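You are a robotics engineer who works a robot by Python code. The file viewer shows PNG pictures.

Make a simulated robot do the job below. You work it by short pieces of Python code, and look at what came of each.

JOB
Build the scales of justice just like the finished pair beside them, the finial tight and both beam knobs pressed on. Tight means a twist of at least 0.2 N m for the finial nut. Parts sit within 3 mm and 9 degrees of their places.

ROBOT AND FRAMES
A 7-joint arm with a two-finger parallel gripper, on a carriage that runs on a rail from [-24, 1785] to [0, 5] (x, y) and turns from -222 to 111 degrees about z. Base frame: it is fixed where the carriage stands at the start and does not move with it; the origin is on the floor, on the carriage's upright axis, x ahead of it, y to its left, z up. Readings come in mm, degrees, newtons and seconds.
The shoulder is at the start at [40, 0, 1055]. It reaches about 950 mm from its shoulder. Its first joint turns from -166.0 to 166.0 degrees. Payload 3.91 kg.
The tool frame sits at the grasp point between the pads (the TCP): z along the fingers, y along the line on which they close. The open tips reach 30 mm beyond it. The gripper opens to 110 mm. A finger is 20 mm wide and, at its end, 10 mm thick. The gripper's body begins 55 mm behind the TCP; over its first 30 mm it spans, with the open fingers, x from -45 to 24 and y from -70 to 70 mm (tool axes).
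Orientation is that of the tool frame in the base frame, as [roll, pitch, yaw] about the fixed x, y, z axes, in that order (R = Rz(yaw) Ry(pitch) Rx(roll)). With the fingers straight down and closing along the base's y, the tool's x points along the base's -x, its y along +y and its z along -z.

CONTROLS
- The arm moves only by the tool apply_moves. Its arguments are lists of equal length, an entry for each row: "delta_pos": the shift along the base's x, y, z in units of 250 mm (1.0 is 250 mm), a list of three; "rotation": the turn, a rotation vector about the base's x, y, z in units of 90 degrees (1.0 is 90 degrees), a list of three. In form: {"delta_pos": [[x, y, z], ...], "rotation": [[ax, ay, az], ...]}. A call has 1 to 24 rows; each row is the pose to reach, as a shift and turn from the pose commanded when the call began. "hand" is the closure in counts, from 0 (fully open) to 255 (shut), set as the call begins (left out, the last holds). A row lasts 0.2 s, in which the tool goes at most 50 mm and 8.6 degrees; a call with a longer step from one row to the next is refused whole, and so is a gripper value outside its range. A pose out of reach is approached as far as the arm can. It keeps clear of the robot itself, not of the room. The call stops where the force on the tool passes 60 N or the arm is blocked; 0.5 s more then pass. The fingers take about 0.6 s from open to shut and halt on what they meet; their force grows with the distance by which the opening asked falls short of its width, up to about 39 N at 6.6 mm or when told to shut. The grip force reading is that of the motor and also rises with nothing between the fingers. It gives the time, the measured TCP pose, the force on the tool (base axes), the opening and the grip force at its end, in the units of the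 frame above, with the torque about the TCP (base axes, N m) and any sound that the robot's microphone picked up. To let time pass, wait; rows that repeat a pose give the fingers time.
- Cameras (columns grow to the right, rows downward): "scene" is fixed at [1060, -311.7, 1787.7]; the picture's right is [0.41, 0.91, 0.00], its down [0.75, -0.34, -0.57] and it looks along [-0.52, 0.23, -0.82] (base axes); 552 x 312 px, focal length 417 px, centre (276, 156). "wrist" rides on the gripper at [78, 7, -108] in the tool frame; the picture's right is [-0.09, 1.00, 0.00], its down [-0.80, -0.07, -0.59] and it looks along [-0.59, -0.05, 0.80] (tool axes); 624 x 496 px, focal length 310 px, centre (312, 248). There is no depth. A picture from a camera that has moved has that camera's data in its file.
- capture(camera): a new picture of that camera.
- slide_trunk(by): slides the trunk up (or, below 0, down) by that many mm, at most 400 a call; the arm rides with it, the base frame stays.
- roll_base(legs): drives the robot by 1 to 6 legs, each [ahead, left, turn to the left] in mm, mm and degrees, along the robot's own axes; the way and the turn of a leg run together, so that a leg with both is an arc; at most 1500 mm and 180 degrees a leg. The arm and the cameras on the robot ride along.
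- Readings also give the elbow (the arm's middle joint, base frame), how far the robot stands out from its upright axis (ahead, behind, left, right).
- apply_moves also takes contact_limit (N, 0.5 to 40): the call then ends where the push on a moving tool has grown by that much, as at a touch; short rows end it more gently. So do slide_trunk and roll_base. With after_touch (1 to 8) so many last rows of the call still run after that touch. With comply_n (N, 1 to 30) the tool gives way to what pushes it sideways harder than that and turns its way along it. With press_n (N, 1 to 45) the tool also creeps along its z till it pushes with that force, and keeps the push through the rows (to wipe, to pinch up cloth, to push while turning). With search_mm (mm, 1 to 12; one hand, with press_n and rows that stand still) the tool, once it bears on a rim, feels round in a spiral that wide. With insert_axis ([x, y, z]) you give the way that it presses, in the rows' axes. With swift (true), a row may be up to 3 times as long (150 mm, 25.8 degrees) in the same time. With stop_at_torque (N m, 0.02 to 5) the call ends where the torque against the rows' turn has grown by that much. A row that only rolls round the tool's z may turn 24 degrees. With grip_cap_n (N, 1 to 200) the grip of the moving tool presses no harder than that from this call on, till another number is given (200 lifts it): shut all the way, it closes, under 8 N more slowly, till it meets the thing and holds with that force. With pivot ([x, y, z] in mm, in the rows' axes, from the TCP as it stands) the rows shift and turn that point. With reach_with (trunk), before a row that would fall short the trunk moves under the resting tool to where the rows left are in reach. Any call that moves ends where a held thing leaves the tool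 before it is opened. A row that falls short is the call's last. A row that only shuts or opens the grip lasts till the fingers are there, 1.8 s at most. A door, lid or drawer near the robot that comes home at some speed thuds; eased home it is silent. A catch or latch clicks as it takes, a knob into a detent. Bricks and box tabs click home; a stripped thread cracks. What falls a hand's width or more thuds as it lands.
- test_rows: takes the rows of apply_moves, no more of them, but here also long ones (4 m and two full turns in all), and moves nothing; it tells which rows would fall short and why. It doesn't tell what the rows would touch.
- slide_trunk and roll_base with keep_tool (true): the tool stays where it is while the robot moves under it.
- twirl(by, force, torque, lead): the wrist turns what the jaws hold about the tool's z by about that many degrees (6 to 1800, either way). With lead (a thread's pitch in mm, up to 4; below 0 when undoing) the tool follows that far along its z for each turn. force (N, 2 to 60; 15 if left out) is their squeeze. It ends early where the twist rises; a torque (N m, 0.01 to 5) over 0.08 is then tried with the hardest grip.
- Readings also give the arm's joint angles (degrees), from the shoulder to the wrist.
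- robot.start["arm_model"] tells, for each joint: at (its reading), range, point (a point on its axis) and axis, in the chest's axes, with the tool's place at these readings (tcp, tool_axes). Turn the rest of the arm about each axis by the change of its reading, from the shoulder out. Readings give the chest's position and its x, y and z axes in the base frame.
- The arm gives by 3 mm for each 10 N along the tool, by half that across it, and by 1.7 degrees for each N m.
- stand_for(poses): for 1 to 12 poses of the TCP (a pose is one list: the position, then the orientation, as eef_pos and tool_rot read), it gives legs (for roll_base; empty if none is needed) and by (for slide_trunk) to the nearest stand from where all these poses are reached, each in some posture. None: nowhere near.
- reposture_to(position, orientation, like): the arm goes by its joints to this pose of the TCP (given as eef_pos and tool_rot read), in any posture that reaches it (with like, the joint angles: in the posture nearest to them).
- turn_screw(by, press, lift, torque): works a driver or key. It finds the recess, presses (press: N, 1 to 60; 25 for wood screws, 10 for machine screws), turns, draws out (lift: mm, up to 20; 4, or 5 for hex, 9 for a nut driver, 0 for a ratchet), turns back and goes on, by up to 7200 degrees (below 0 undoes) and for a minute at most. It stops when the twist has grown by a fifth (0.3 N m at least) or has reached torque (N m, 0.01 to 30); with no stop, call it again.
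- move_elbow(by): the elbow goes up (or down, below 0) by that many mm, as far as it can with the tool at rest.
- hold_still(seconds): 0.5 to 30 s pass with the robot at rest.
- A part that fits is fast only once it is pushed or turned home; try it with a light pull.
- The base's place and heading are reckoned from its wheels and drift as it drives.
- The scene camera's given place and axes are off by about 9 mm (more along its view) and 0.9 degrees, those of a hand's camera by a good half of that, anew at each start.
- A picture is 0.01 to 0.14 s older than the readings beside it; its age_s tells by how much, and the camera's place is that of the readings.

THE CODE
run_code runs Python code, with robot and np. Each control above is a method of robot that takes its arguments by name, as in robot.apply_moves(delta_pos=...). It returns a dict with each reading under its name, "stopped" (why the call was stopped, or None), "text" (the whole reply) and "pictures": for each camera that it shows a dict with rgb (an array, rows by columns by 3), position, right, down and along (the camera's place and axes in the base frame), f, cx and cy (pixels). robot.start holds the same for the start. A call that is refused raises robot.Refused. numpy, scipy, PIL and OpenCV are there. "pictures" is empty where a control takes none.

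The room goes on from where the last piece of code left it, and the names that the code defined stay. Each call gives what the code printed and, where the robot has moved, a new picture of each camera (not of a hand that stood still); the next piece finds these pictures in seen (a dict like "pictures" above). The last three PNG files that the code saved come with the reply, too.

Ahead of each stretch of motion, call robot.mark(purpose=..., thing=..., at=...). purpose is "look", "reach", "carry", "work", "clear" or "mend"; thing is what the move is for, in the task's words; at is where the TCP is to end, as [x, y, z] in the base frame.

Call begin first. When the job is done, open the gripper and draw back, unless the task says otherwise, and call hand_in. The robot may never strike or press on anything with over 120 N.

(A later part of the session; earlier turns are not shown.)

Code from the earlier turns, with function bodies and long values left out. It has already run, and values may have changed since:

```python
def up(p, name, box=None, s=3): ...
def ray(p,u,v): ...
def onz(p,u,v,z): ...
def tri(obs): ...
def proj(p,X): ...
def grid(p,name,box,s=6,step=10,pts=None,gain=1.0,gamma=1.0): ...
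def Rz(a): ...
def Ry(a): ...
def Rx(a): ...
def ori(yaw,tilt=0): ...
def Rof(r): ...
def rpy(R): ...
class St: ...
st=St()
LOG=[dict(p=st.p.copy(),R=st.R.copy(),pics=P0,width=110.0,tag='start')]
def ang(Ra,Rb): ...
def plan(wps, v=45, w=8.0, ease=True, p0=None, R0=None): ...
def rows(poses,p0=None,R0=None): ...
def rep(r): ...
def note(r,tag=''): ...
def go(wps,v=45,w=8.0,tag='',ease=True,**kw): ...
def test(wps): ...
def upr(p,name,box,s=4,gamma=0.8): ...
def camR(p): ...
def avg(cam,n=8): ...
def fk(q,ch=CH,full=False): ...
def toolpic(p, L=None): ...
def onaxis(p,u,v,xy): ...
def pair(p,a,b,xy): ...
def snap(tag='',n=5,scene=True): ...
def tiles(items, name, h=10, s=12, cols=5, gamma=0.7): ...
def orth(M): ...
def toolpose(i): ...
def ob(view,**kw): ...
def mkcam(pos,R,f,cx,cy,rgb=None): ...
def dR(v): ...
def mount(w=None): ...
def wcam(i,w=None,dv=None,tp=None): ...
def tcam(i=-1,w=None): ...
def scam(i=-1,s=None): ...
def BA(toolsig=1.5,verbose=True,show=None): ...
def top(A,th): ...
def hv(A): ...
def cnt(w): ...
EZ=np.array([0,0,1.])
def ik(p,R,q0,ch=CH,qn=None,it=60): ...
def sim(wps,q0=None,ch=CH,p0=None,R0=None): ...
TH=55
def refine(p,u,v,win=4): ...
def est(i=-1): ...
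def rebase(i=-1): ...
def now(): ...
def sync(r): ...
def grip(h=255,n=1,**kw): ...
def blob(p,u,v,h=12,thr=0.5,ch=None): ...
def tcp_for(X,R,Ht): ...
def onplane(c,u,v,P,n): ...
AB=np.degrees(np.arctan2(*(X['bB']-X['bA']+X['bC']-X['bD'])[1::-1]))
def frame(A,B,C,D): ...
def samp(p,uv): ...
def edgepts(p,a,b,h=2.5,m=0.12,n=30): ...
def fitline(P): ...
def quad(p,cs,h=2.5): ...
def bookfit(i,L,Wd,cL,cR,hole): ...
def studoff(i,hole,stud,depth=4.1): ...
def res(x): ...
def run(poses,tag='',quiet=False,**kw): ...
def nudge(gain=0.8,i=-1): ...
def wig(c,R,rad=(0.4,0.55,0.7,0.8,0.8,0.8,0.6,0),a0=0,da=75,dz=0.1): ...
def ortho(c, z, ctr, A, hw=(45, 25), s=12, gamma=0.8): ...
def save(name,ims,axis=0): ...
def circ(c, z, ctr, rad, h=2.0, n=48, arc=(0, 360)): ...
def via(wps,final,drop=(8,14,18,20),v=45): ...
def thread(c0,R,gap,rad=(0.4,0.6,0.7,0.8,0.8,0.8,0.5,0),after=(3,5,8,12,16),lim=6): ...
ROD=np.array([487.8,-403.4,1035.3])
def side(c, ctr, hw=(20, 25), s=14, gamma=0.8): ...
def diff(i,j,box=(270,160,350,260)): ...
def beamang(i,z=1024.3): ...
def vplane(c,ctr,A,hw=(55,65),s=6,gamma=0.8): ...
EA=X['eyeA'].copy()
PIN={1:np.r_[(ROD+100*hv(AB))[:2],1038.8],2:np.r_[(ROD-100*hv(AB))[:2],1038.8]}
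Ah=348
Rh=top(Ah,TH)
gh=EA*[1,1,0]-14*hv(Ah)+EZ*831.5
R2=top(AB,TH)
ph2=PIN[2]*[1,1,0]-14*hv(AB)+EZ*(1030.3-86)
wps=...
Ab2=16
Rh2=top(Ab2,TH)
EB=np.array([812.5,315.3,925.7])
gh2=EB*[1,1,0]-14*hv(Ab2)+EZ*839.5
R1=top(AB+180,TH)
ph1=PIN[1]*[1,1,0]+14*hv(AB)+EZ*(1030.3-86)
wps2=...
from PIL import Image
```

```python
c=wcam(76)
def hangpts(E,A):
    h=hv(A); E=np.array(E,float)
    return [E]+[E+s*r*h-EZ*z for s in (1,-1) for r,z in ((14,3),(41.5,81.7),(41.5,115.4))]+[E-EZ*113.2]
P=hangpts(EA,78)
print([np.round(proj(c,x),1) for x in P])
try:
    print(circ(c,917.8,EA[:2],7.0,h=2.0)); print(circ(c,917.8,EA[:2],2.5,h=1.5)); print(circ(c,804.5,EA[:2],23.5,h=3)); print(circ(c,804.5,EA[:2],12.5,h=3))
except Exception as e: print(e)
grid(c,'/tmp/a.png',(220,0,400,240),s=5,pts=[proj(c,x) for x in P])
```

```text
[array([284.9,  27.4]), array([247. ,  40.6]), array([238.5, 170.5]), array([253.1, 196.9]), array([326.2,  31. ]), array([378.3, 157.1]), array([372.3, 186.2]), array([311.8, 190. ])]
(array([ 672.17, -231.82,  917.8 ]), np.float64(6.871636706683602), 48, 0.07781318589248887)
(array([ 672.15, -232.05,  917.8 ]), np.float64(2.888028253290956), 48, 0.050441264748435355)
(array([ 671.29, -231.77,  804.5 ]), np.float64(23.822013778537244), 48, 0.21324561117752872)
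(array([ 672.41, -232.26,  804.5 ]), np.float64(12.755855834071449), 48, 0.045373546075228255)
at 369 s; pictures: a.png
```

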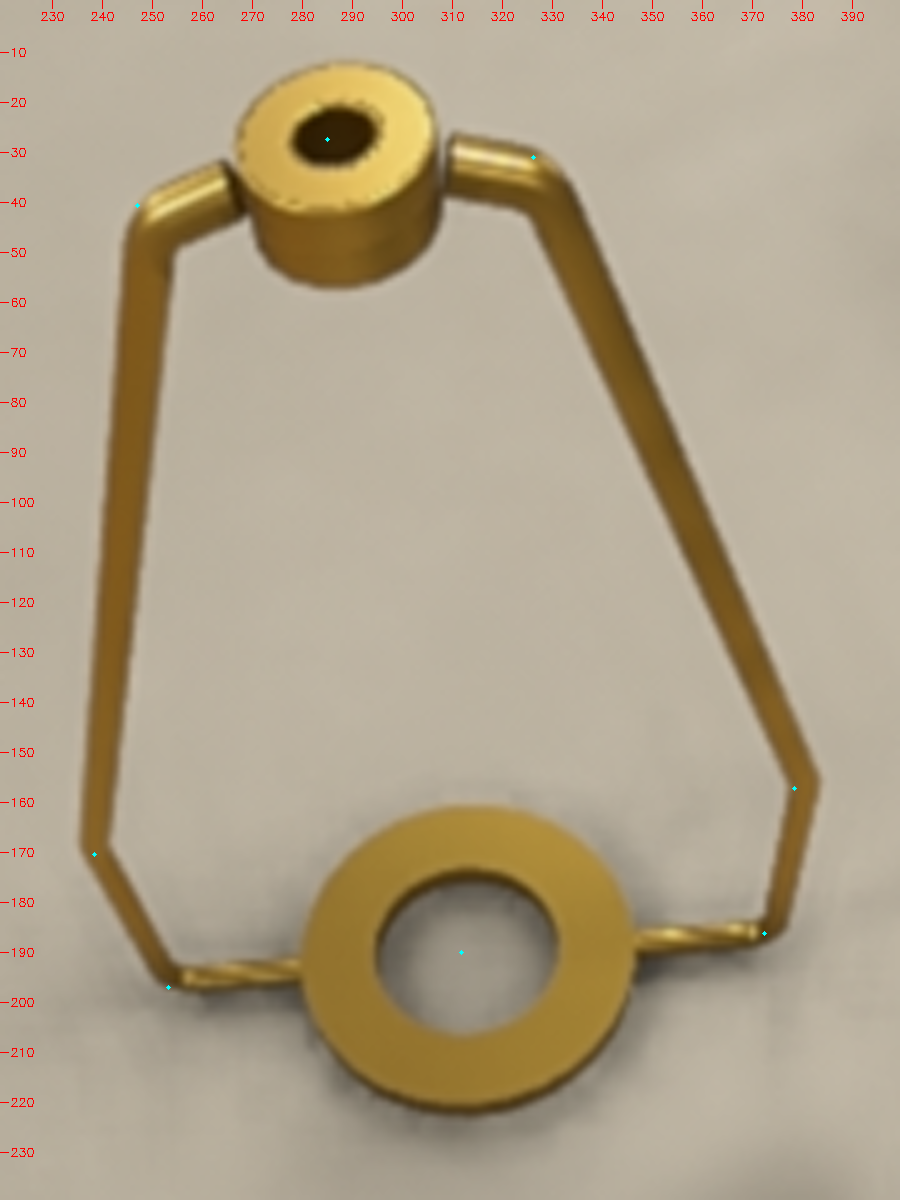

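```python
k1=onz(c,238.5,170,836); k2=onz(c,380.3,156.5,836); b1=onz(c,253.5,196,802.3); b2=onz(c,373.5,186,802.3)
for a,b in ((k1,k2),(b1,b2)):
    d=a-b; print(np.degrees(np.arctan2(d[1],d[0])),np.linalg.norm(d),(a+b)/2)
EA=np.array([672.2,-232.0,917.8])
d=(k1-k2)+(b1-b2); AH=np.degrees(np.arctan2(d[1],d[0]))-90
Rh=top(AH,55); gh=np.array([EA[0],EA[1],833.0])-11*hv(AH)
print(AH,gh)
r=go([(gh-18*hv(AH)+6*EZ,Rh),(gh,Rh)],v=25,contact_limit=4)
snap('at hanger A',scene=False)
c=wcam(-1)
print(circ(c,917.8,EA[:2],2.8,h=1.5)); print(circ(c,804.5,EA[:2],12.5,h=3)); print(est())
```

```text
77.95965241092703 84.22966486248927 [ 672.29 -232.09  836.  ]
77.55046754735561 83.5852601067215 [ 672.34 -232.04  802.3 ]
-12.244154388136153 [ 661.45 -229.67  833.  ]
t 372.2 pos [661.7, -230.3, 831.9] rot [179.8, -55.0, -12.0] F [-0.3, 0.2, 0.2] T [0.0, -0.01, 0.02] w 108.2 ff 0.1 stopped None
   q [12.8, 52.0, -13.0, 105.5, 157.1, 35.1, 22.4] elbow [351.4, -77.6, 1255.8] trunk [-500.0, 90.0] {"joints allow a turn about the tool's z of": [160.0, -290.0]}
   cmd [ 661.45 -229.67  833.  ] err [ 0.16 -0.26 -0.77] rot err 0.14
snap 77 at hanger A cam in tool [  78.85    6.22 -109.84] fk [ 661.52 -229.56  832.56]
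(array([ 672.35, -231.22,  917.8 ]), np.float64(2.9087712478289656), 48, 0.041897767998648305)
(array([ 671.99, -231.28,  804.5 ]), np.float64(12.708764683613092), 48, 0.05729976309642559)
(array([ 661.29, -229.64,  832.67]), array([[ 0.56, -0.21,  0.8 ],
       [-0.12, -0.98, -0.17],
       [ 0.82,  0.  , -0.57]]))
at 372 s; pictures: scene, wrist
```

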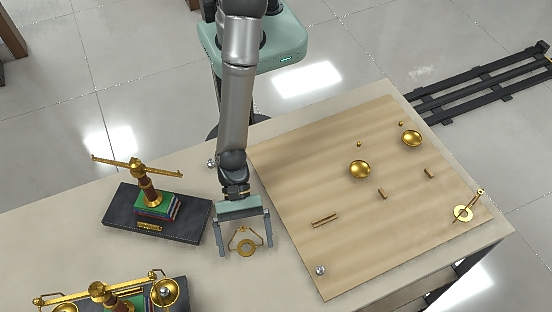

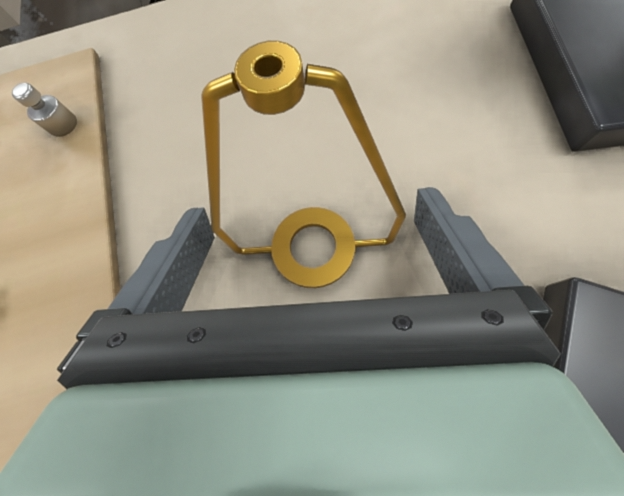

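```python
r=grip(255,grip_cap_n=20)
snap('hanger A gripped',scene=False)
c=wcam(-1)
print(circ(c,917.8,EA[:2],2.8,h=1.5)); print(circ(c,804.5,EA[:2],12.5,h=3)); print(est())
```

```text
t 373.3 pos [661.8, -230.2, 831.8] rot [179.8, -55.0, -12.0] F [-0.1, 0.7, 0.3] T [0.01, 0.03, -0.02] w 87.4 ff 13.5 stopped None
   q [12.7, 52.0, -13.0, 105.5, 157.2, 35.1, 22.4] elbow [351.4, -77.6, 1255.8] trunk [-500.0, 90.0] {'mean force': [-0.02, 0.0, 0.01], "joints allow a turn about the tool's z of": [160.0, -290.0]}
   cmd [ 661.45 -229.67  833.  ] err [ 0.41  0.23 -0.79] rot err 0.14
snap 78 hanger A gripped cam in tool [  78.79    6.24 -109.92] fk [ 661.93 -228.67  832.62]
(array([ 672.44, -231.18,  917.8 ]), np.float64(2.9180138893454575), 48, 0.04435209213742097)
(array([ 672.05, -231.29,  804.5 ]), np.float64(12.749796310375704), 48, 0.06531468685994923)
(array([ 661.45, -229.27,  832.63]), array([[ 0.56, -0.21,  0.8 ],
       [-0.12, -0.98, -0.17],
       [ 0.82,  0.  , -0.57]]))
at 373 s; pictures: scene, wrist
```

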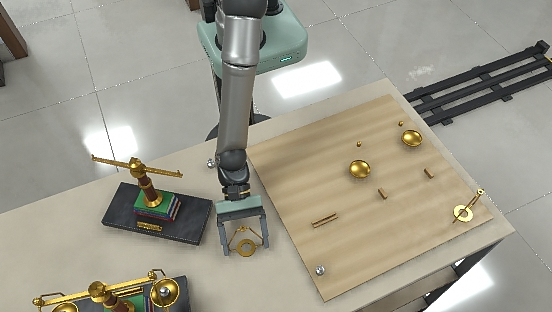

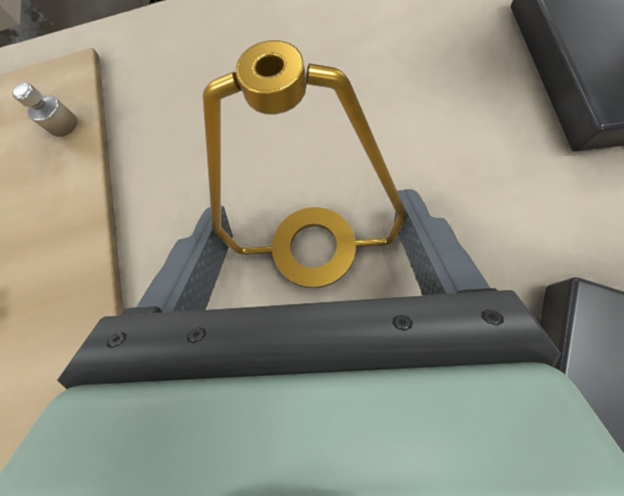

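```python
e76=circ(wcam(76),917.8,EA[:2],2.8,h=1.5)[0]; e77=circ(wcam(77),917.8,EA[:2],2.8,h=1.5)[0]
print(tri([(wcam(76),*proj(wcam(76),e76)),(wcam(77),*proj(wcam(77),e77))]))
p,R=est(78)
e78=circ(wcam(78),917.8,EA[:2],2.8,h=1.5)[0]
HE=R.T@(e78-p); HUP=R.T@EZ; print('eye in tool',HE,HUP)
R2=top(AB,55)
print(PIN)
ph2=tcp_for([PIN[2][0],PIN[2][1],1030.3],R2,HE); print(ph2, R2@HUP)
W=[(st.p+40*EZ,Rh),(np.array([540,-190,950.]),top(10,55)),(np.array([375,-300,965.]),top(35,55)),(np.array([340,-480,970.]),top(50,55)),(ph2+28*EZ-40*hv(AB),R2),(ph2+28*EZ,R2)]
sim(W); test(W)
```

```text
(array([ 668.4 , -231.32,  920.8 ]), [0.3, 0.3])
eye in tool [ 76.13  -0.3  -39.8 ] [ 0.82  0.   -0.57]
{1: array([ 546.93, -322.75, 1038.8 ]), 2: array([ 428.67, -484.05, 1038.8 ])}
[ 422.37 -493.15  945.12] [ 0. -0.  1.]
[ 661. -230.  873.] q [ 16.  46.  -9. 107. 156.  31.  21.] err 0.0 elbow [ 328.  -87. 1292.] wrist [ 497. -194.  991.]
[ 540. -190.  950.] q [ 31.  27.  -3. 127. 117.  40.  29.] err 0.0 elbow [ 219. -108. 1375.] wrist [ 375. -219. 1068.]
[ 375. -300.  965.] q [ 56.  30.  -9. 119.  66.  69.  33.] err 0.0 elbow [ 159. -186. 1367.] wrist [ 237. -396. 1083.]
[ 340. -480.  970.] q [69. 52. -6. 73. 47. 94. 42.] err 0.0 elbow [ 151. -302. 1262.] wrist [ 232. -609. 1088.]
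[ 399. -525.  973.] q [ 68.  65.  -3.  46.  47. 103.  53.] err 0.0 elbow [ 176. -333. 1183.] wrist [ 299. -661. 1091.]
[ 422. -493.  973.] q [65. 60. -2. 56. 47. 97. 52.] err 0.0 elbow [ 186. -316. 1212.] wrist [ 323. -629. 1091.]
every row is in reach
at 373 s; pictures: scene, wrist
```

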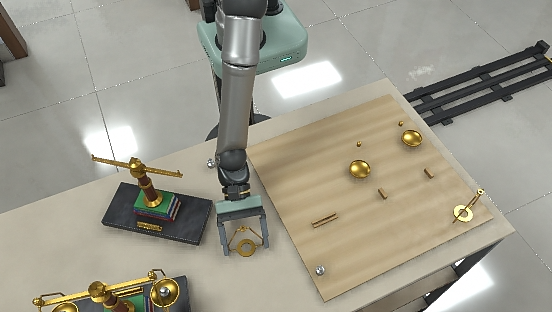

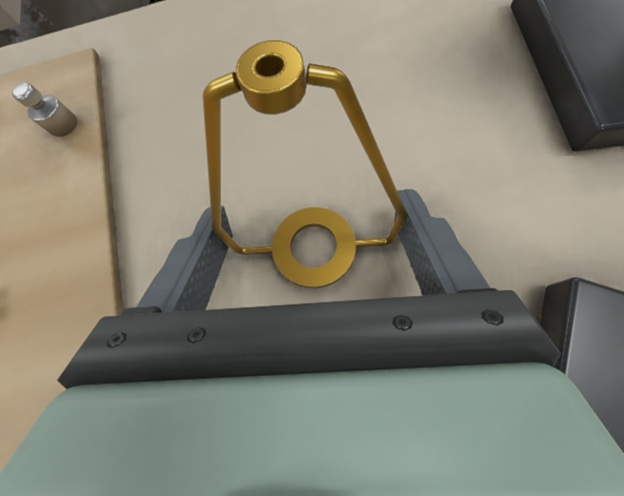

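```python
c=wcam(76)
f=e76-7*hv(np.degrees(np.arctan2(*(e76-c['position'])[1::-1])))
print('eye front top/bottom', onaxis(c,287.5,42,f[:2]), onaxis(c,288,57,f[:2]))
robot.mark(purpose='carry',thing='first hanger',at=[float(x) for x in ph2])
ps=plan(W+[(ph2+26*EZ,R2)],v=42)+[(ph2+24*EZ,R2),(ph2+23*EZ,R2)]
r=run(ps)
snap('hanger A over pin 2')
```

```text
eye front top/bottom [ 665.27 -230.68  917.74] [ 665.34 -230.    912.28]
t 377.5 pos [421.6, -494.6, 966.8] rot [-179.8, -54.9, 53.6] F [0.6, -0.1, -0.6] T [0.01, -0.01, -0.01] w 87.3 ff 18.9 stopped None
   q [58.4, 61.5, -16.3, 55.5, 57.7, 101.6, 47.7] elbow [213.7, -306.1, 1204.3] trunk [-500.0, 90.0] {"joints allow a turn about the tool's z of": [130.0, -230.0]}
   cmd [ 422.37 -493.15  968.12] err [-0.16 -0.4  -0.82] rot err 0.15
snap 79 hanger A over pin 2 cam in tool [  79.12    6.61 -107.79] fk [ 422.81 -492.5   967.8 ]
at 378 s; pictures: scene, wrist
```

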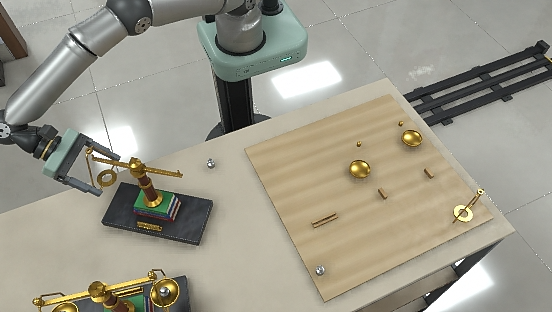

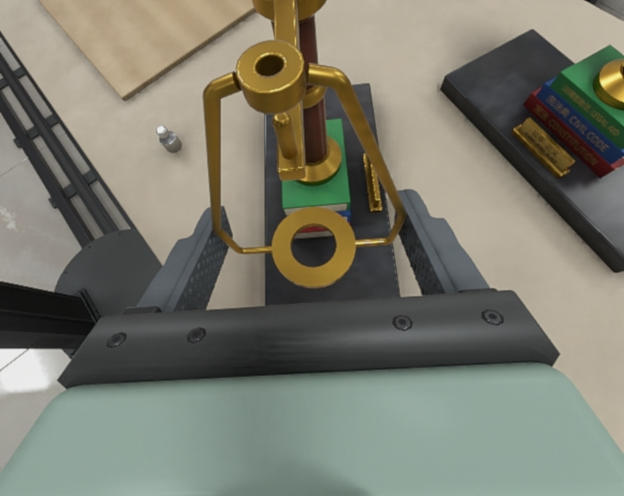

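```python
c=wcam(79); p,R=est(79)
E=p+R@HE; print('eye by model',E, circ(c,E[2],E[:2],2.8,h=1.5))
pts=[E,PIN[2],PIN[2]-EZ*14.5,PIN[2]-EZ*14.5-5*hv(AB)+3.75*hv(AB+90),PIN[2]-EZ*14.5-5*hv(AB)-3.75*hv(AB+90),np.array([E[0],E[1],1038.8]),np.array([E[0],E[1],1024.3])]
print([np.round(proj(c,x),1) for x in pts])
grid(c,'/tmp/a.png',(240,90,330,190),s=11,pts=[proj(c,x) for x in pts[1:]],gamma=0.8)
```

```text
eye by model [ 428.61 -484.5  1052.58] (array([ 428.62, -484.44, 1052.58]), np.float64(2.8420315641646337), 48, 0.05813449953730854)
[array([269.3,  65.3]), array([280.3, 112.6]), array([289.3, 148.7]), array([276.9, 164.6]), array([302.8, 162.2]), array([281.2, 113.8]), array([290.1, 149.7])]
at 378 s; pictures: a.png
```

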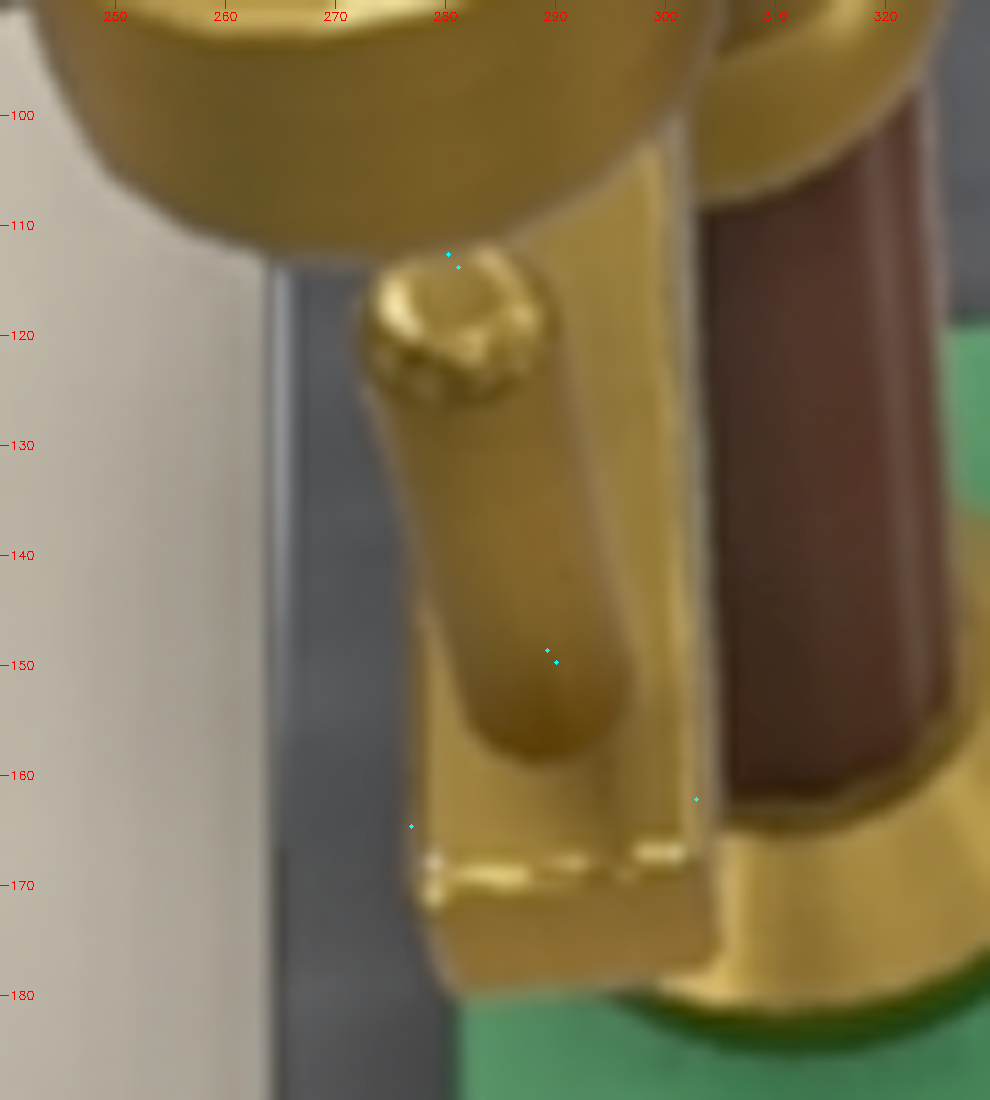

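```python
pt=onz(c,280.7,116,1038.8); pb=onz(c,289.3,151.5,1024.3); print(pt-E,pb-E)
d=((pt+pb)/2-E)*[1,1,0]*0.6
p0=st.p+d
ps=[(p0-EZ*z,R2) for z in (3,6,8,10,13,16,19,21,22.5,23.5)]
r=run(ps,contact_limit=3)
snap('hanger A on pin',scene=True)
p,R=est(); print('eye',p+R@HE)
```

```text
[ -0.5   -0.44 -13.78] [ -0.53  -0.32 -28.28]
t 379.9 pos [421.0, -493.5, 945.4] rot [-179.8, -54.9, 53.6] F [0.1, -0.3, -1.4] T [-0.04, 0.01, 0.0] w 87.3 ff 18.9 stopped None
   q [57.8, 63.3, -17.9, 55.8, 58.9, 101.0, 45.8] elbow [218.3, -305.2, 1192.2] trunk [-500.0, 90.0] {"joints allow a turn about the tool's z of": [130.0, -230.0]}
   cmd [ 422.06 -493.37  944.62] err [-1.28 -0.05  0.1 ] rot err 0.15
snap 80 hanger A on pin cam in tool [  76.78    6.18 -108.51] fk [ 420.55 -493.35  944.04]
eye [ 426.96 -484.46 1029.89]
at 380 s; pictures: scene, wrist
```

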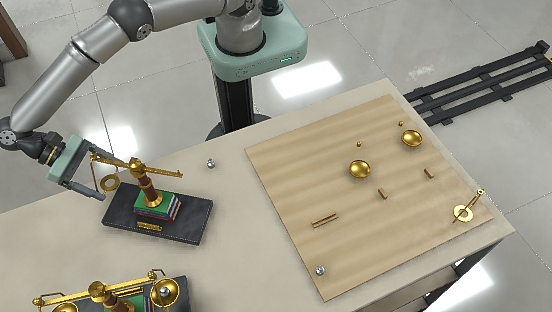

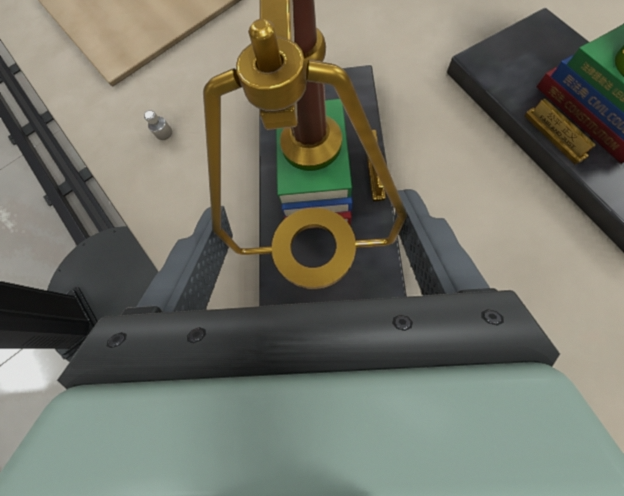

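```python
c=wcam(80); p,R=est(80); E=p+R@HE
print(circ(c,E[2],E[:2],6.9,h=1.5))
P2=np.array([428.1,-484.85,1038.8])
pts=[P2,P2-EZ*14.5-5*hv(AB)+3.75*hv(AB+90),P2-EZ*14.5-5*hv(AB)-3.75*hv(AB+90),P2-EZ*20.5-5*hv(AB)+3.75*hv(AB+90),P2-EZ*20.5-5*hv(AB)-3.75*hv(AB+90)]
print([np.round(proj(wcam(79),x),1) for x in pts])
print([np.round(proj(c,x),1) for x in pts])
grid(c,'/tmp/a.png',(220,5,330,140),s=8,pts=[proj(c,x) for x in pts],gamma=0.8)
print(st.last['text'])
```

```text
(array([ 427.62, -483.72, 1029.89]), np.float64(7.151005340393667), 45, 0.11110402396477603)
[array([280.4, 115.8]), array([277. , 167.6]), array([303. , 165.1]), array([280.7, 178.6]), array([305.2, 176.3])]
[array([264.9,  19.4]), array([263.2, 105.2]), array([297.4, 101.4]), array([269.1, 124.2]), array([300.7, 120.9])]
t: 379.9
eef_pos: [421.0, -493.5, 945.4]
tool_rot: [-179.8, -54.9, 53.6]
contact_force: [0.1, -0.3, -1.4]
wrist_torque: [-0.04, 0.01, 0.0]
width: 87.3
finger_force: 18.9
joint angles: [57.8, 63.3, -17.9, 55.8, 58.9, 101.0, 45.8]
elbow: [218.3, -305.2, 1192.2]
joints allow a turn about the tool's z of: [130.0, -230.0]
trunk travel left (down, up): [-500.0, 90.0]
robot x, y, heading: [1.9, -1.1, -0.0]
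stands out: [483.0, 209.0, 1996.0, 687.0]
chest position: [-0.6, 0.6, 1053.5]
chest axes: [[1.0, 0.0, 0.0], [0.0, 1.0, 0.0], [0.0, 0.0, 1.0]]
at 380 s; pictures: a.png
```

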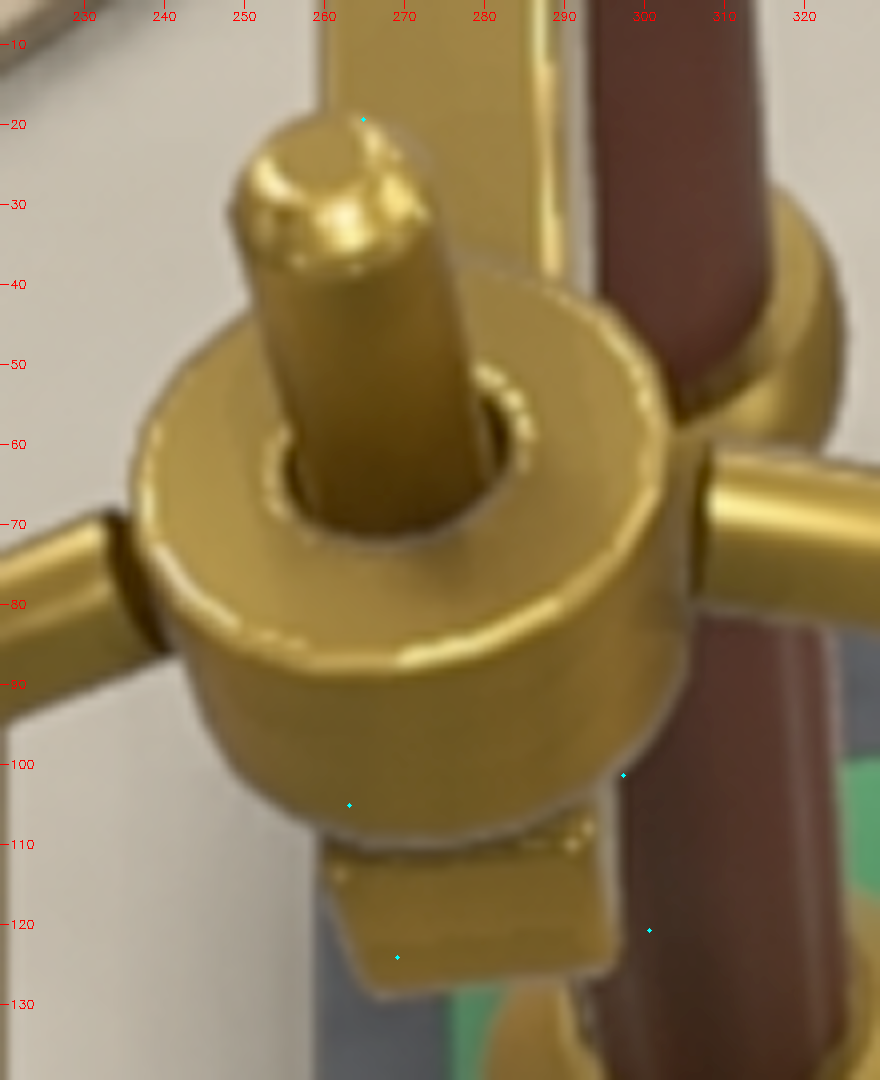

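```python
p0=st.p.copy()
r=run([(p0-EZ*z+0.2*hv(AB),R2) for z in (0.7,1.4,2.0)],contact_limit=2.5)
snap('hanger A seated',scene=False)
c=wcam(-1); p,R=est(); print(p+R@HE)
grid(c,'/tmp/a.png',(220,0,330,135),s=6,gamma=0.8)
```

```text
t 380.6 pos [422.0, -494.0, 942.2] rot [-180.0, -55.0, 53.6] F [0.4, 0.4, 0.8] T [0.03, -0.02, 0.0] w 87.3 ff 19.0 stopped None
   q [57.8, 63.5, -17.8, 55.8, 59.0, 100.9, 45.8] elbow [222.4, -306.3, 1190.1] trunk [-500.0, 90.0] {"joints allow a turn about the tool's z of": [130.0, -230.0]}
   cmd [ 422.18 -493.21  942.62] err [-0.54 -0.2  -0.48] rot err 0.15
snap 81 hanger A seated cam in tool [  77.31    6.85 -109.09] fk [ 421.28 -492.83  942.06]
[ 427.77 -484.85 1027.35]
at 381 s; pictures: scene, wrist, a.png
```

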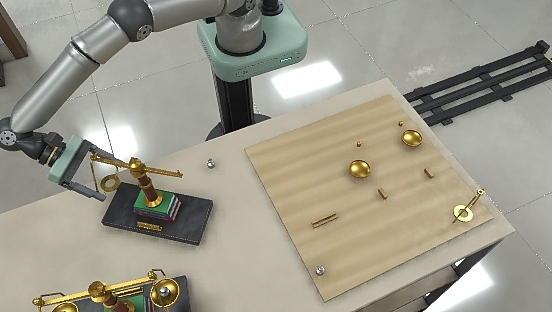

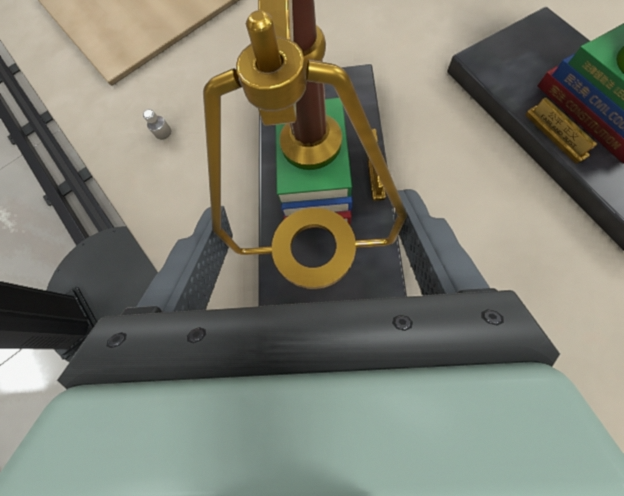

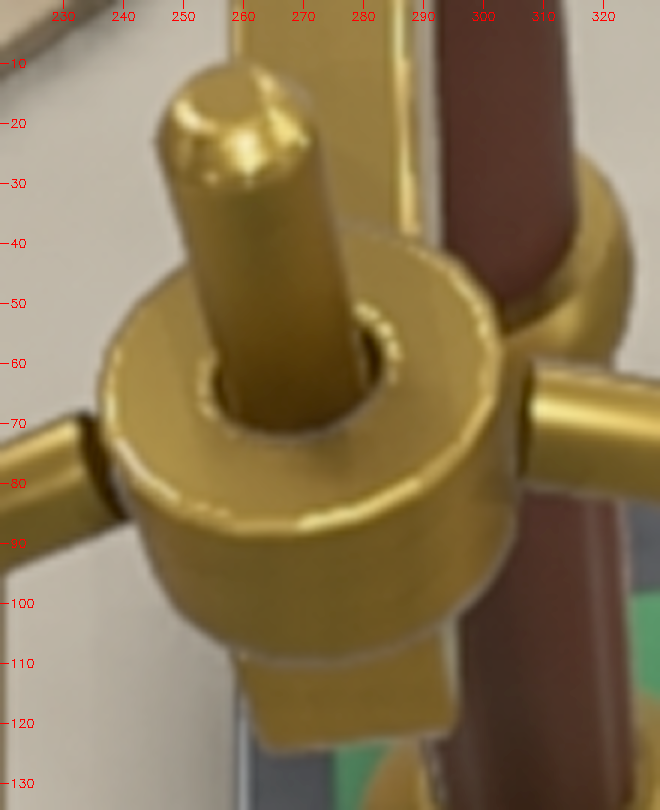

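```python
c=wcam(81); p,R=est(81); E=onz(c,269,62,(p+R@HE)[2]); print('pin above eye',onaxis(c,258,15,E[:2])-E)
for j in robot.start['arm_model']['joints'] if 'joints' in robot.start['arm_model'] else []: print(j['range'],end=' ')
print()
ims=[]
KA=np.array([512.4,179.3,816]); KB=np.array([496,333,816.])
for K in (KA,KB):
    row=[]
    L=[]
    for i in range(len(LOG)):
        if 'wrist' not in LOG[i]['pics']: continue
        c=wcam(i); d=K-c['position']
        if d@c['along']<=0: continue
        u,v=proj(c,K)
        if 15<u<610 and 15<v<290: L.append((np.linalg.norm(d),i,round(u),round(v)))
    L.sort(); print(L[:8])
    for d,i,u,v in L[:4]:
        row.append(side(wcam(i),K,hw=(12,14),s=12))
    ims.append(row)
print(type(ims[0][0]))
save('/tmp/a.png',[np.hstack([np.array(x) for x in row]) for row in ims],axis=0)
```

```text
pin above eye [ 0.07 -0.03  9.43]

[(np.float64(203.61192587046006), 41, 279, 191), (np.float64(258.7850255999918), 59, 587, 127), (np.float64(264.6646490158884), 40, 292, 211), (np.float64(730.7546126905598), 8, 117, 22), (np.float64(739.7675290267906), 16, 124, 34), (np.float64(740.2018930998956), 7, 121, 33), (np.float64(740.3029531258801), 14, 123, 31), (np.float64(741.0601011188689), 15, 125, 34)]
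[(np.float64(213.55226649382516), 63, 256, 274), (np.float64(224.51926682535745), 12, 545, 219), (np.float64(224.63290931869062), 11, 545, 218), (np.float64(251.5867987240206), 20, 610, 107), (np.float64(276.1385500546115), 10, 484, 223), (np.float64(304.5089188956068), 19, 524, 143)]
<class 'numpy.ndarray'>
at 381 s; pictures: a.png
```

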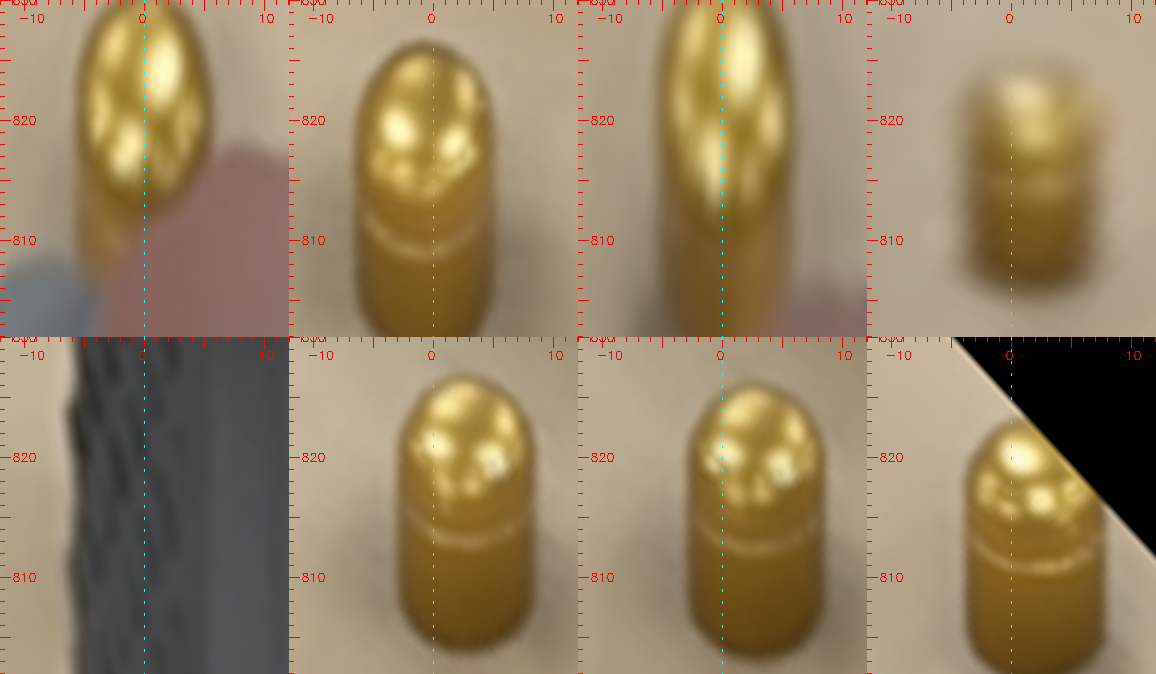

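```python
am=robot.start['arm_model']; print(type(am), str(am)[:1500])
RK=ori(-36.25,0); print(RK)
gk=np.array([512.4,179.3,839.5])
W=[(st.p-50*hv(AB)+8*EZ,R2),(np.array([340,-470,985.]),top(60,42)),(np.array([350,-260,1010.]),top(90,22)),(np.array([470,90,930.]),top(135,4)),(gk+35*EZ,RK)]
sim(W); test(W)
```

```text
<class 'dict'> {'at': [53.97, 4.58, 1.03, 113.76, -0.1, 61.66, -52.9], 'range': [[-164.0, 164.0], [-84.0, 118.0], [-147.0, 147.0], [2.0, 147.0], [-164.0, 164.0], [-115.0, 115.0], [-172.0, 172.0]], 'point': [[40.0, 0.0, -160.0], [40.0, 0.0, 0.0], [45.3, -7.4, 113.6], [80.5, -54.6, 375.8], [152.5, -149.8, 354.4], [282.5, -321.7, 238.2], [282.4, -321.7, 168.2]], 'axis': [[0.0, 0.0, -1.0], [0.8087, 0.5883, 0.0], [0.0469, -0.0645, 0.9968], [0.7981, 0.6026, 0.0014], [0.5309, -0.702, -0.4746], [0.7975, 0.6033, -0.0002], [-0.0001, -0.0001, -1.0]], 'slides': [False, False, False, False, False, False, False], 'tcp': [282.4, -321.7, 33.2], 'tool_axes': [[-1.0, 0.0, 0.0001], [0.0, 1.0, -0.0001], [-0.0001, -0.0001, -1.0]]}
[[-0.81  0.59  0.  ]
 [ 0.59  0.81  0.  ]
 [ 0.    0.   -1.  ]]
[ 393. -534.  951.] q [ 65.  68. -12.  44.  54. 105.  50.] err 0.0 elbow [ 188. -336. 1162.] wrist [ 293. -669. 1068.]
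[ 340. -470.  985.] q [ 62.  47. -10.  74.  38.  92.  38.] err 0.0 elbow [ 175. -273. 1286.] wrist [ 271. -589. 1137.]
[ 350. -260. 1010.] q [ 47.  19.  -1. 111.  16.  67.  34.] err 0.0 elbow [ 149. -115. 1403.] wrist [ 350. -337. 1200.]
[470.  90. 930.] q [ -6.  24.   6. 117.   2.  42.  55.] err 0.0 elbow [ 228.   22. 1388.] wrist [ 480.   80. 1135.]
[512. 179. 874.] q [-18.  36.   3. 106.  -3.  38.  60.] err 0.0 elbow [ 281.   81. 1341.] wrist [ 512.  179. 1080.]
every row is in reach
at 381 s; pictures: scene, wrist
```

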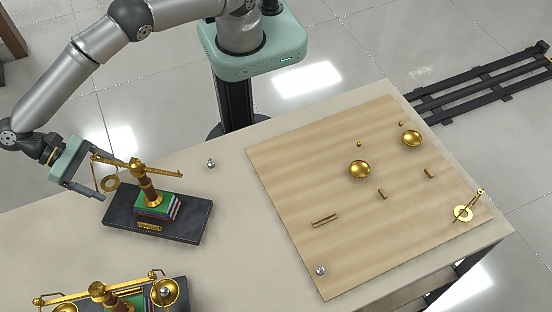

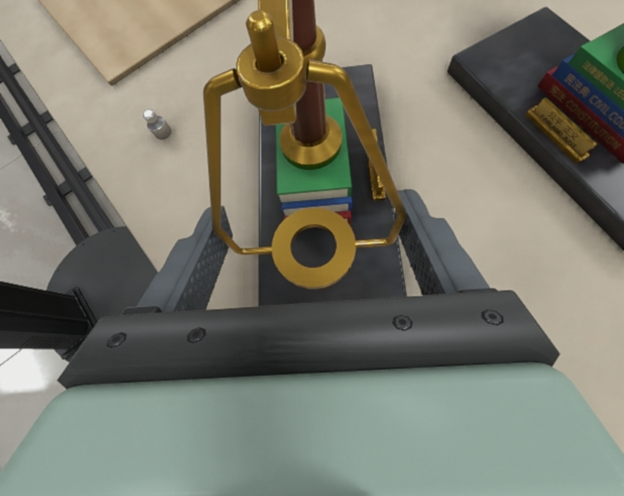

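```python
robot.mark(purpose='clear',thing='first hanger',at=[float(x) for x in W[0][0]])
r=grip(cnt(106))
r=go([W[0]],v=30)
snap('hanger A released')
robot.mark(purpose='reach',thing='first beam knob',at=[float(x) for x in gk])
W2=[(np.array([322,-484,980.]),top(60,44)),(np.array([335,-260,1010.]),top(90,22)),(np.array([470,90,930.]),top(135,4))]
ps=plan(W2+[(gk+40*EZ,RK)],v=48)+[(gk+30*EZ,RK),(gk+26*EZ,RK)]
r=run(ps,hand=cnt(30))
snap('over knob A')
from PIL import Image
Image.fromarray(LOG[-2]['pics']['wrist']['rgb']).save('/tmp/a.png')
```

```text
t 381.2 pos [421.9, -494.0, 942.5] rot [-180.0, -55.0, 53.6] F [0.4, 0.6, 0.5] T [-0.02, -0.01, -0.01] w 106.2 ff 0.0 stopped None
   q [57.8, 63.5, -17.8, 55.8, 59.0, 100.8, 45.7] elbow [222.4, -306.3, 1190.1] trunk [-500.0, 90.0] {'mean force': [-0.02, 0.01, 0.53], "joints allow a turn about the tool's z of": [130.0, -230.0]}
   cmd [ 422.18 -493.21  942.62] err [-0.53 -0.33 -0.49] rot err 0.15
t 382.2 pos [391.6, -531.8, 949.4] rot [-179.9, -55.0, 53.6] F [-0.5, -0.3, 0.0] T [0.03, -0.01, -0.04] w 106.2 ff 0.0 stopped None
   q [63.0, 68.3, -17.6, 44.2, 58.6, 106.7, 48.8] elbow [194.3, -329.2, 1162.7] trunk [-500.0, 90.0] {"joints allow a turn about the tool's z of": [120.0, -230.0]}
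   cmd [ 392.61 -533.54  950.62] err [-1.6   1.53 -0.98] rot err 0.09
snap 82 hanger A released cam in tool [  77.91    7.27 -110.34] fk [ 390.43 -532.22  949.88]
t 386.7 pos [512.5, 179.6, 865.3] rot [179.8, 0.0, 143.7] F [-1.2, 0.9, 0.8] T [-0.02, 0.02, 0.03] w 30.0 ff 0.0 stopped None
   q [-24.1, 37.0, -4.4, 106.1, 4.7, 37.0, 53.1] elbow [274.9, 103.9, 1335.5] trunk [-500.0, 90.0] {"joints allow a turn about the tool's z of": [160.0, -280.0]}
   cmd [512.4 179.3 865.5] err [ 0.54  0.09 -0.17] rot err 0.21
snap 83 over knob A cam in tool [  77.1     7.03 -109.08] fk [513.39 179.18 865.37]
at 387 s; pictures: scene, wrist, a.png
```

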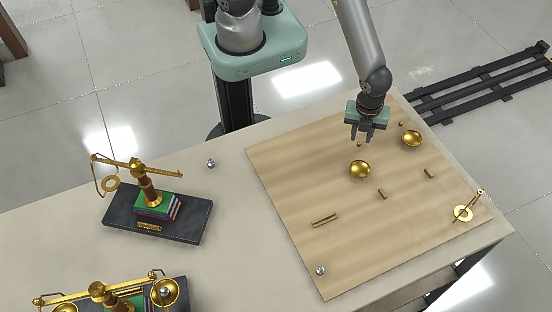

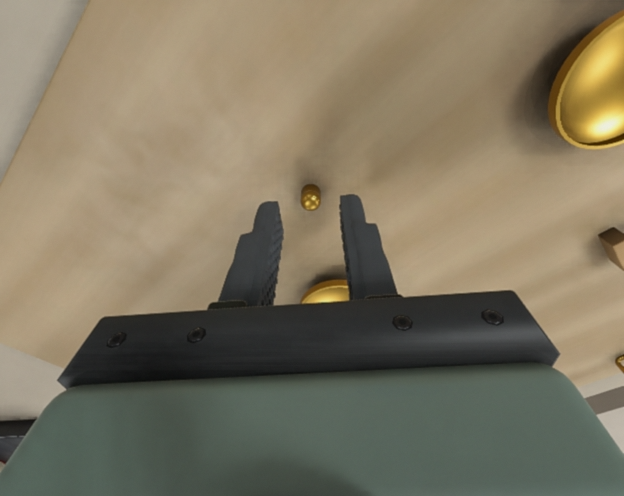

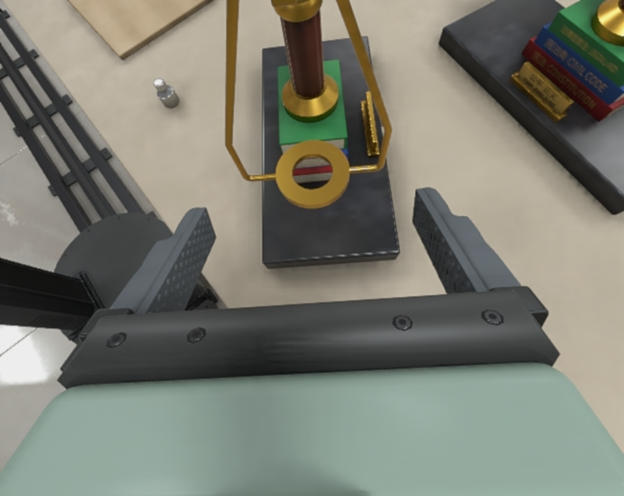

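```python
c=wcam(82)
P=hangpts([428.1,-484.8,1029.8],AB+90)
print(circ(c,916.6,[428.1,-484.8],12.6,h=4))
grid(c,'/tmp/a.png',(210,100,410,220),s=6,pts=[proj(c,x) for x in P])
c=wcam(83)
def knobsil(K,z0=808):
    K=np.array(K[:2],float)
    return [np.r_[K+5.5*hv(a)[:2],z0] for a in range(0,360,30)]+[np.r_[K+5.5*hv(a)[:2],z0+9.5] for a in range(0,360,30)]+[np.r_[K,z0+15.5]]
grid(c,'/tmp/b.png',(290,175,335,220),s=18,step=5,pts=[proj(c,x) for x in knobsil(KA)])
```

```text
(array([ 428.01, -484.15,  916.6 ]), np.float64(12.516808585128135), 48, 0.15181226382254298)
at 387 s; pictures: a.png, b.png
```

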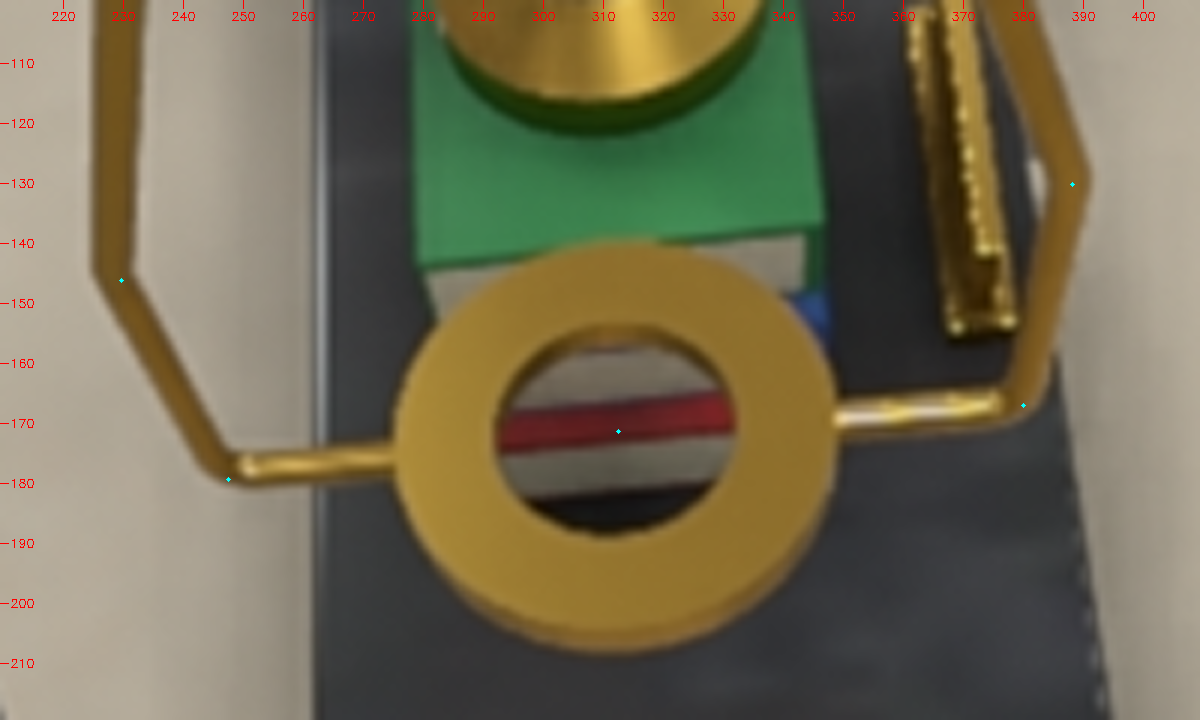

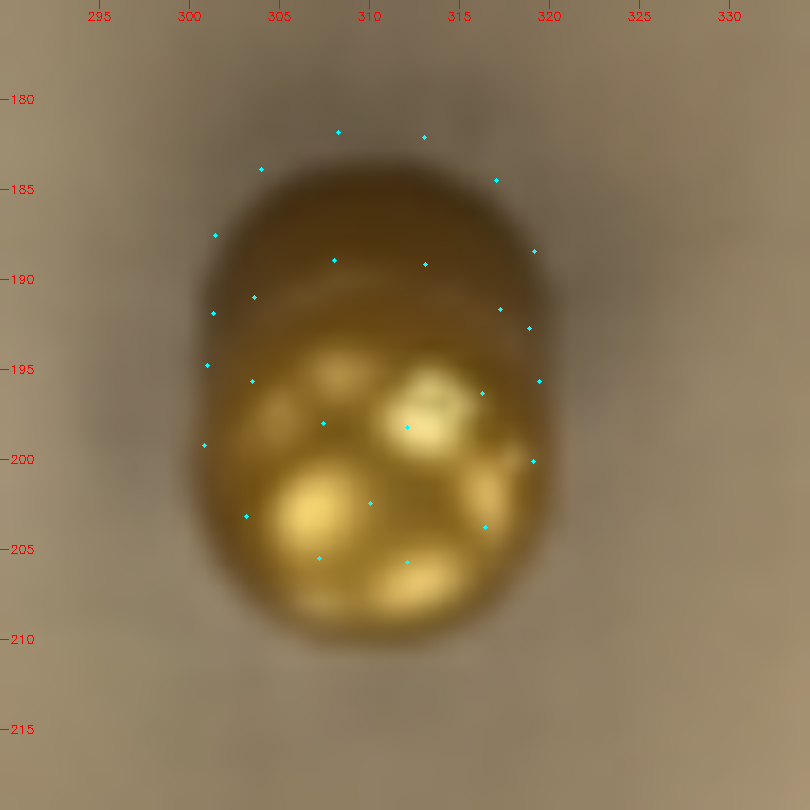

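```python
f=onz(c,310.3,183.2,808.3); K=f+5.75*hv(np.degrees(np.arctan2(*(f-c['position'])[1::-1]))); print(K, onaxis(c,310.2,200.7,K[:2]))
KA=K.copy(); p,R=est(83); print(p-st.p)
gk=np.array([K[0],K[1],839.8])-0.6*(p-st.p)*[1,1,0]
r=run([(gk+z*EZ,RK) for z in (18,10,5,2,0)],contact_limit=4)
r=grip(255,grip_cap_n=25)
snap('knob A gripped',scene=False)
c=wcam(-1); p,R=est(); print(p, R.T@(KA-p))
grid(c,'/tmp/b.png',(280,185,345,250),s=13,step=5,pts=[proj(c,x) for x in knobsil(KA)],gamma=0.8)
```

```text
[513.17 178.55 808.3 ] [513.23 178.61 819.37]
[ 0.47 -0.04  0.1 ]
t 388.4 pos [512.8, 178.1, 839.2] rot [179.9, -0.2, 143.6] F [0.6, -0.9, 0.4] T [-0.03, -0.01, 0.01] w 30.0 ff 0.1 stopped None
   q [-23.7, 39.9, -4.1, 106.3, 5.1, 33.9, 52.7] elbow [292.3, 107.4, 1323.6] trunk [-500.0, 90.0] {"joints allow a turn about the tool's z of": [160.0, -280.0]}
   cmd [512.89 178.57 839.8 ] err [ 0.08 -0.72 -0.74] rot err 0.27
t 389.7 pos [512.6, 178.2, 839.3] rot [-179.8, -0.1, 143.6] F [0.3, -0.2, -0.4] T [0.0, 0.03, -0.02] w 11.1 ff 25.5 stopped None
   q [-24.0, 40.0, -4.4, 106.0, 4.9, 34.4, 53.0] elbow [291.5, 106.2, 1324.5] trunk [-500.0, 90.0] {'mean force': [0.05, 0.01, 0.03], "joints allow a turn about the tool's z of": [160.0, -280.0]}
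   cmd [512.89 178.57 839.8 ] err [ 0.21 -0.76 -0.47] rot err 0.27
snap 84 knob A gripped cam in tool [  78.16    6.12 -108.49] fk [513.61 177.43 839.35]
[512.73 177.7  839.51] [ 0.11  1.08 31.2 ]
at 390 s; pictures: scene, wrist, b.png
```

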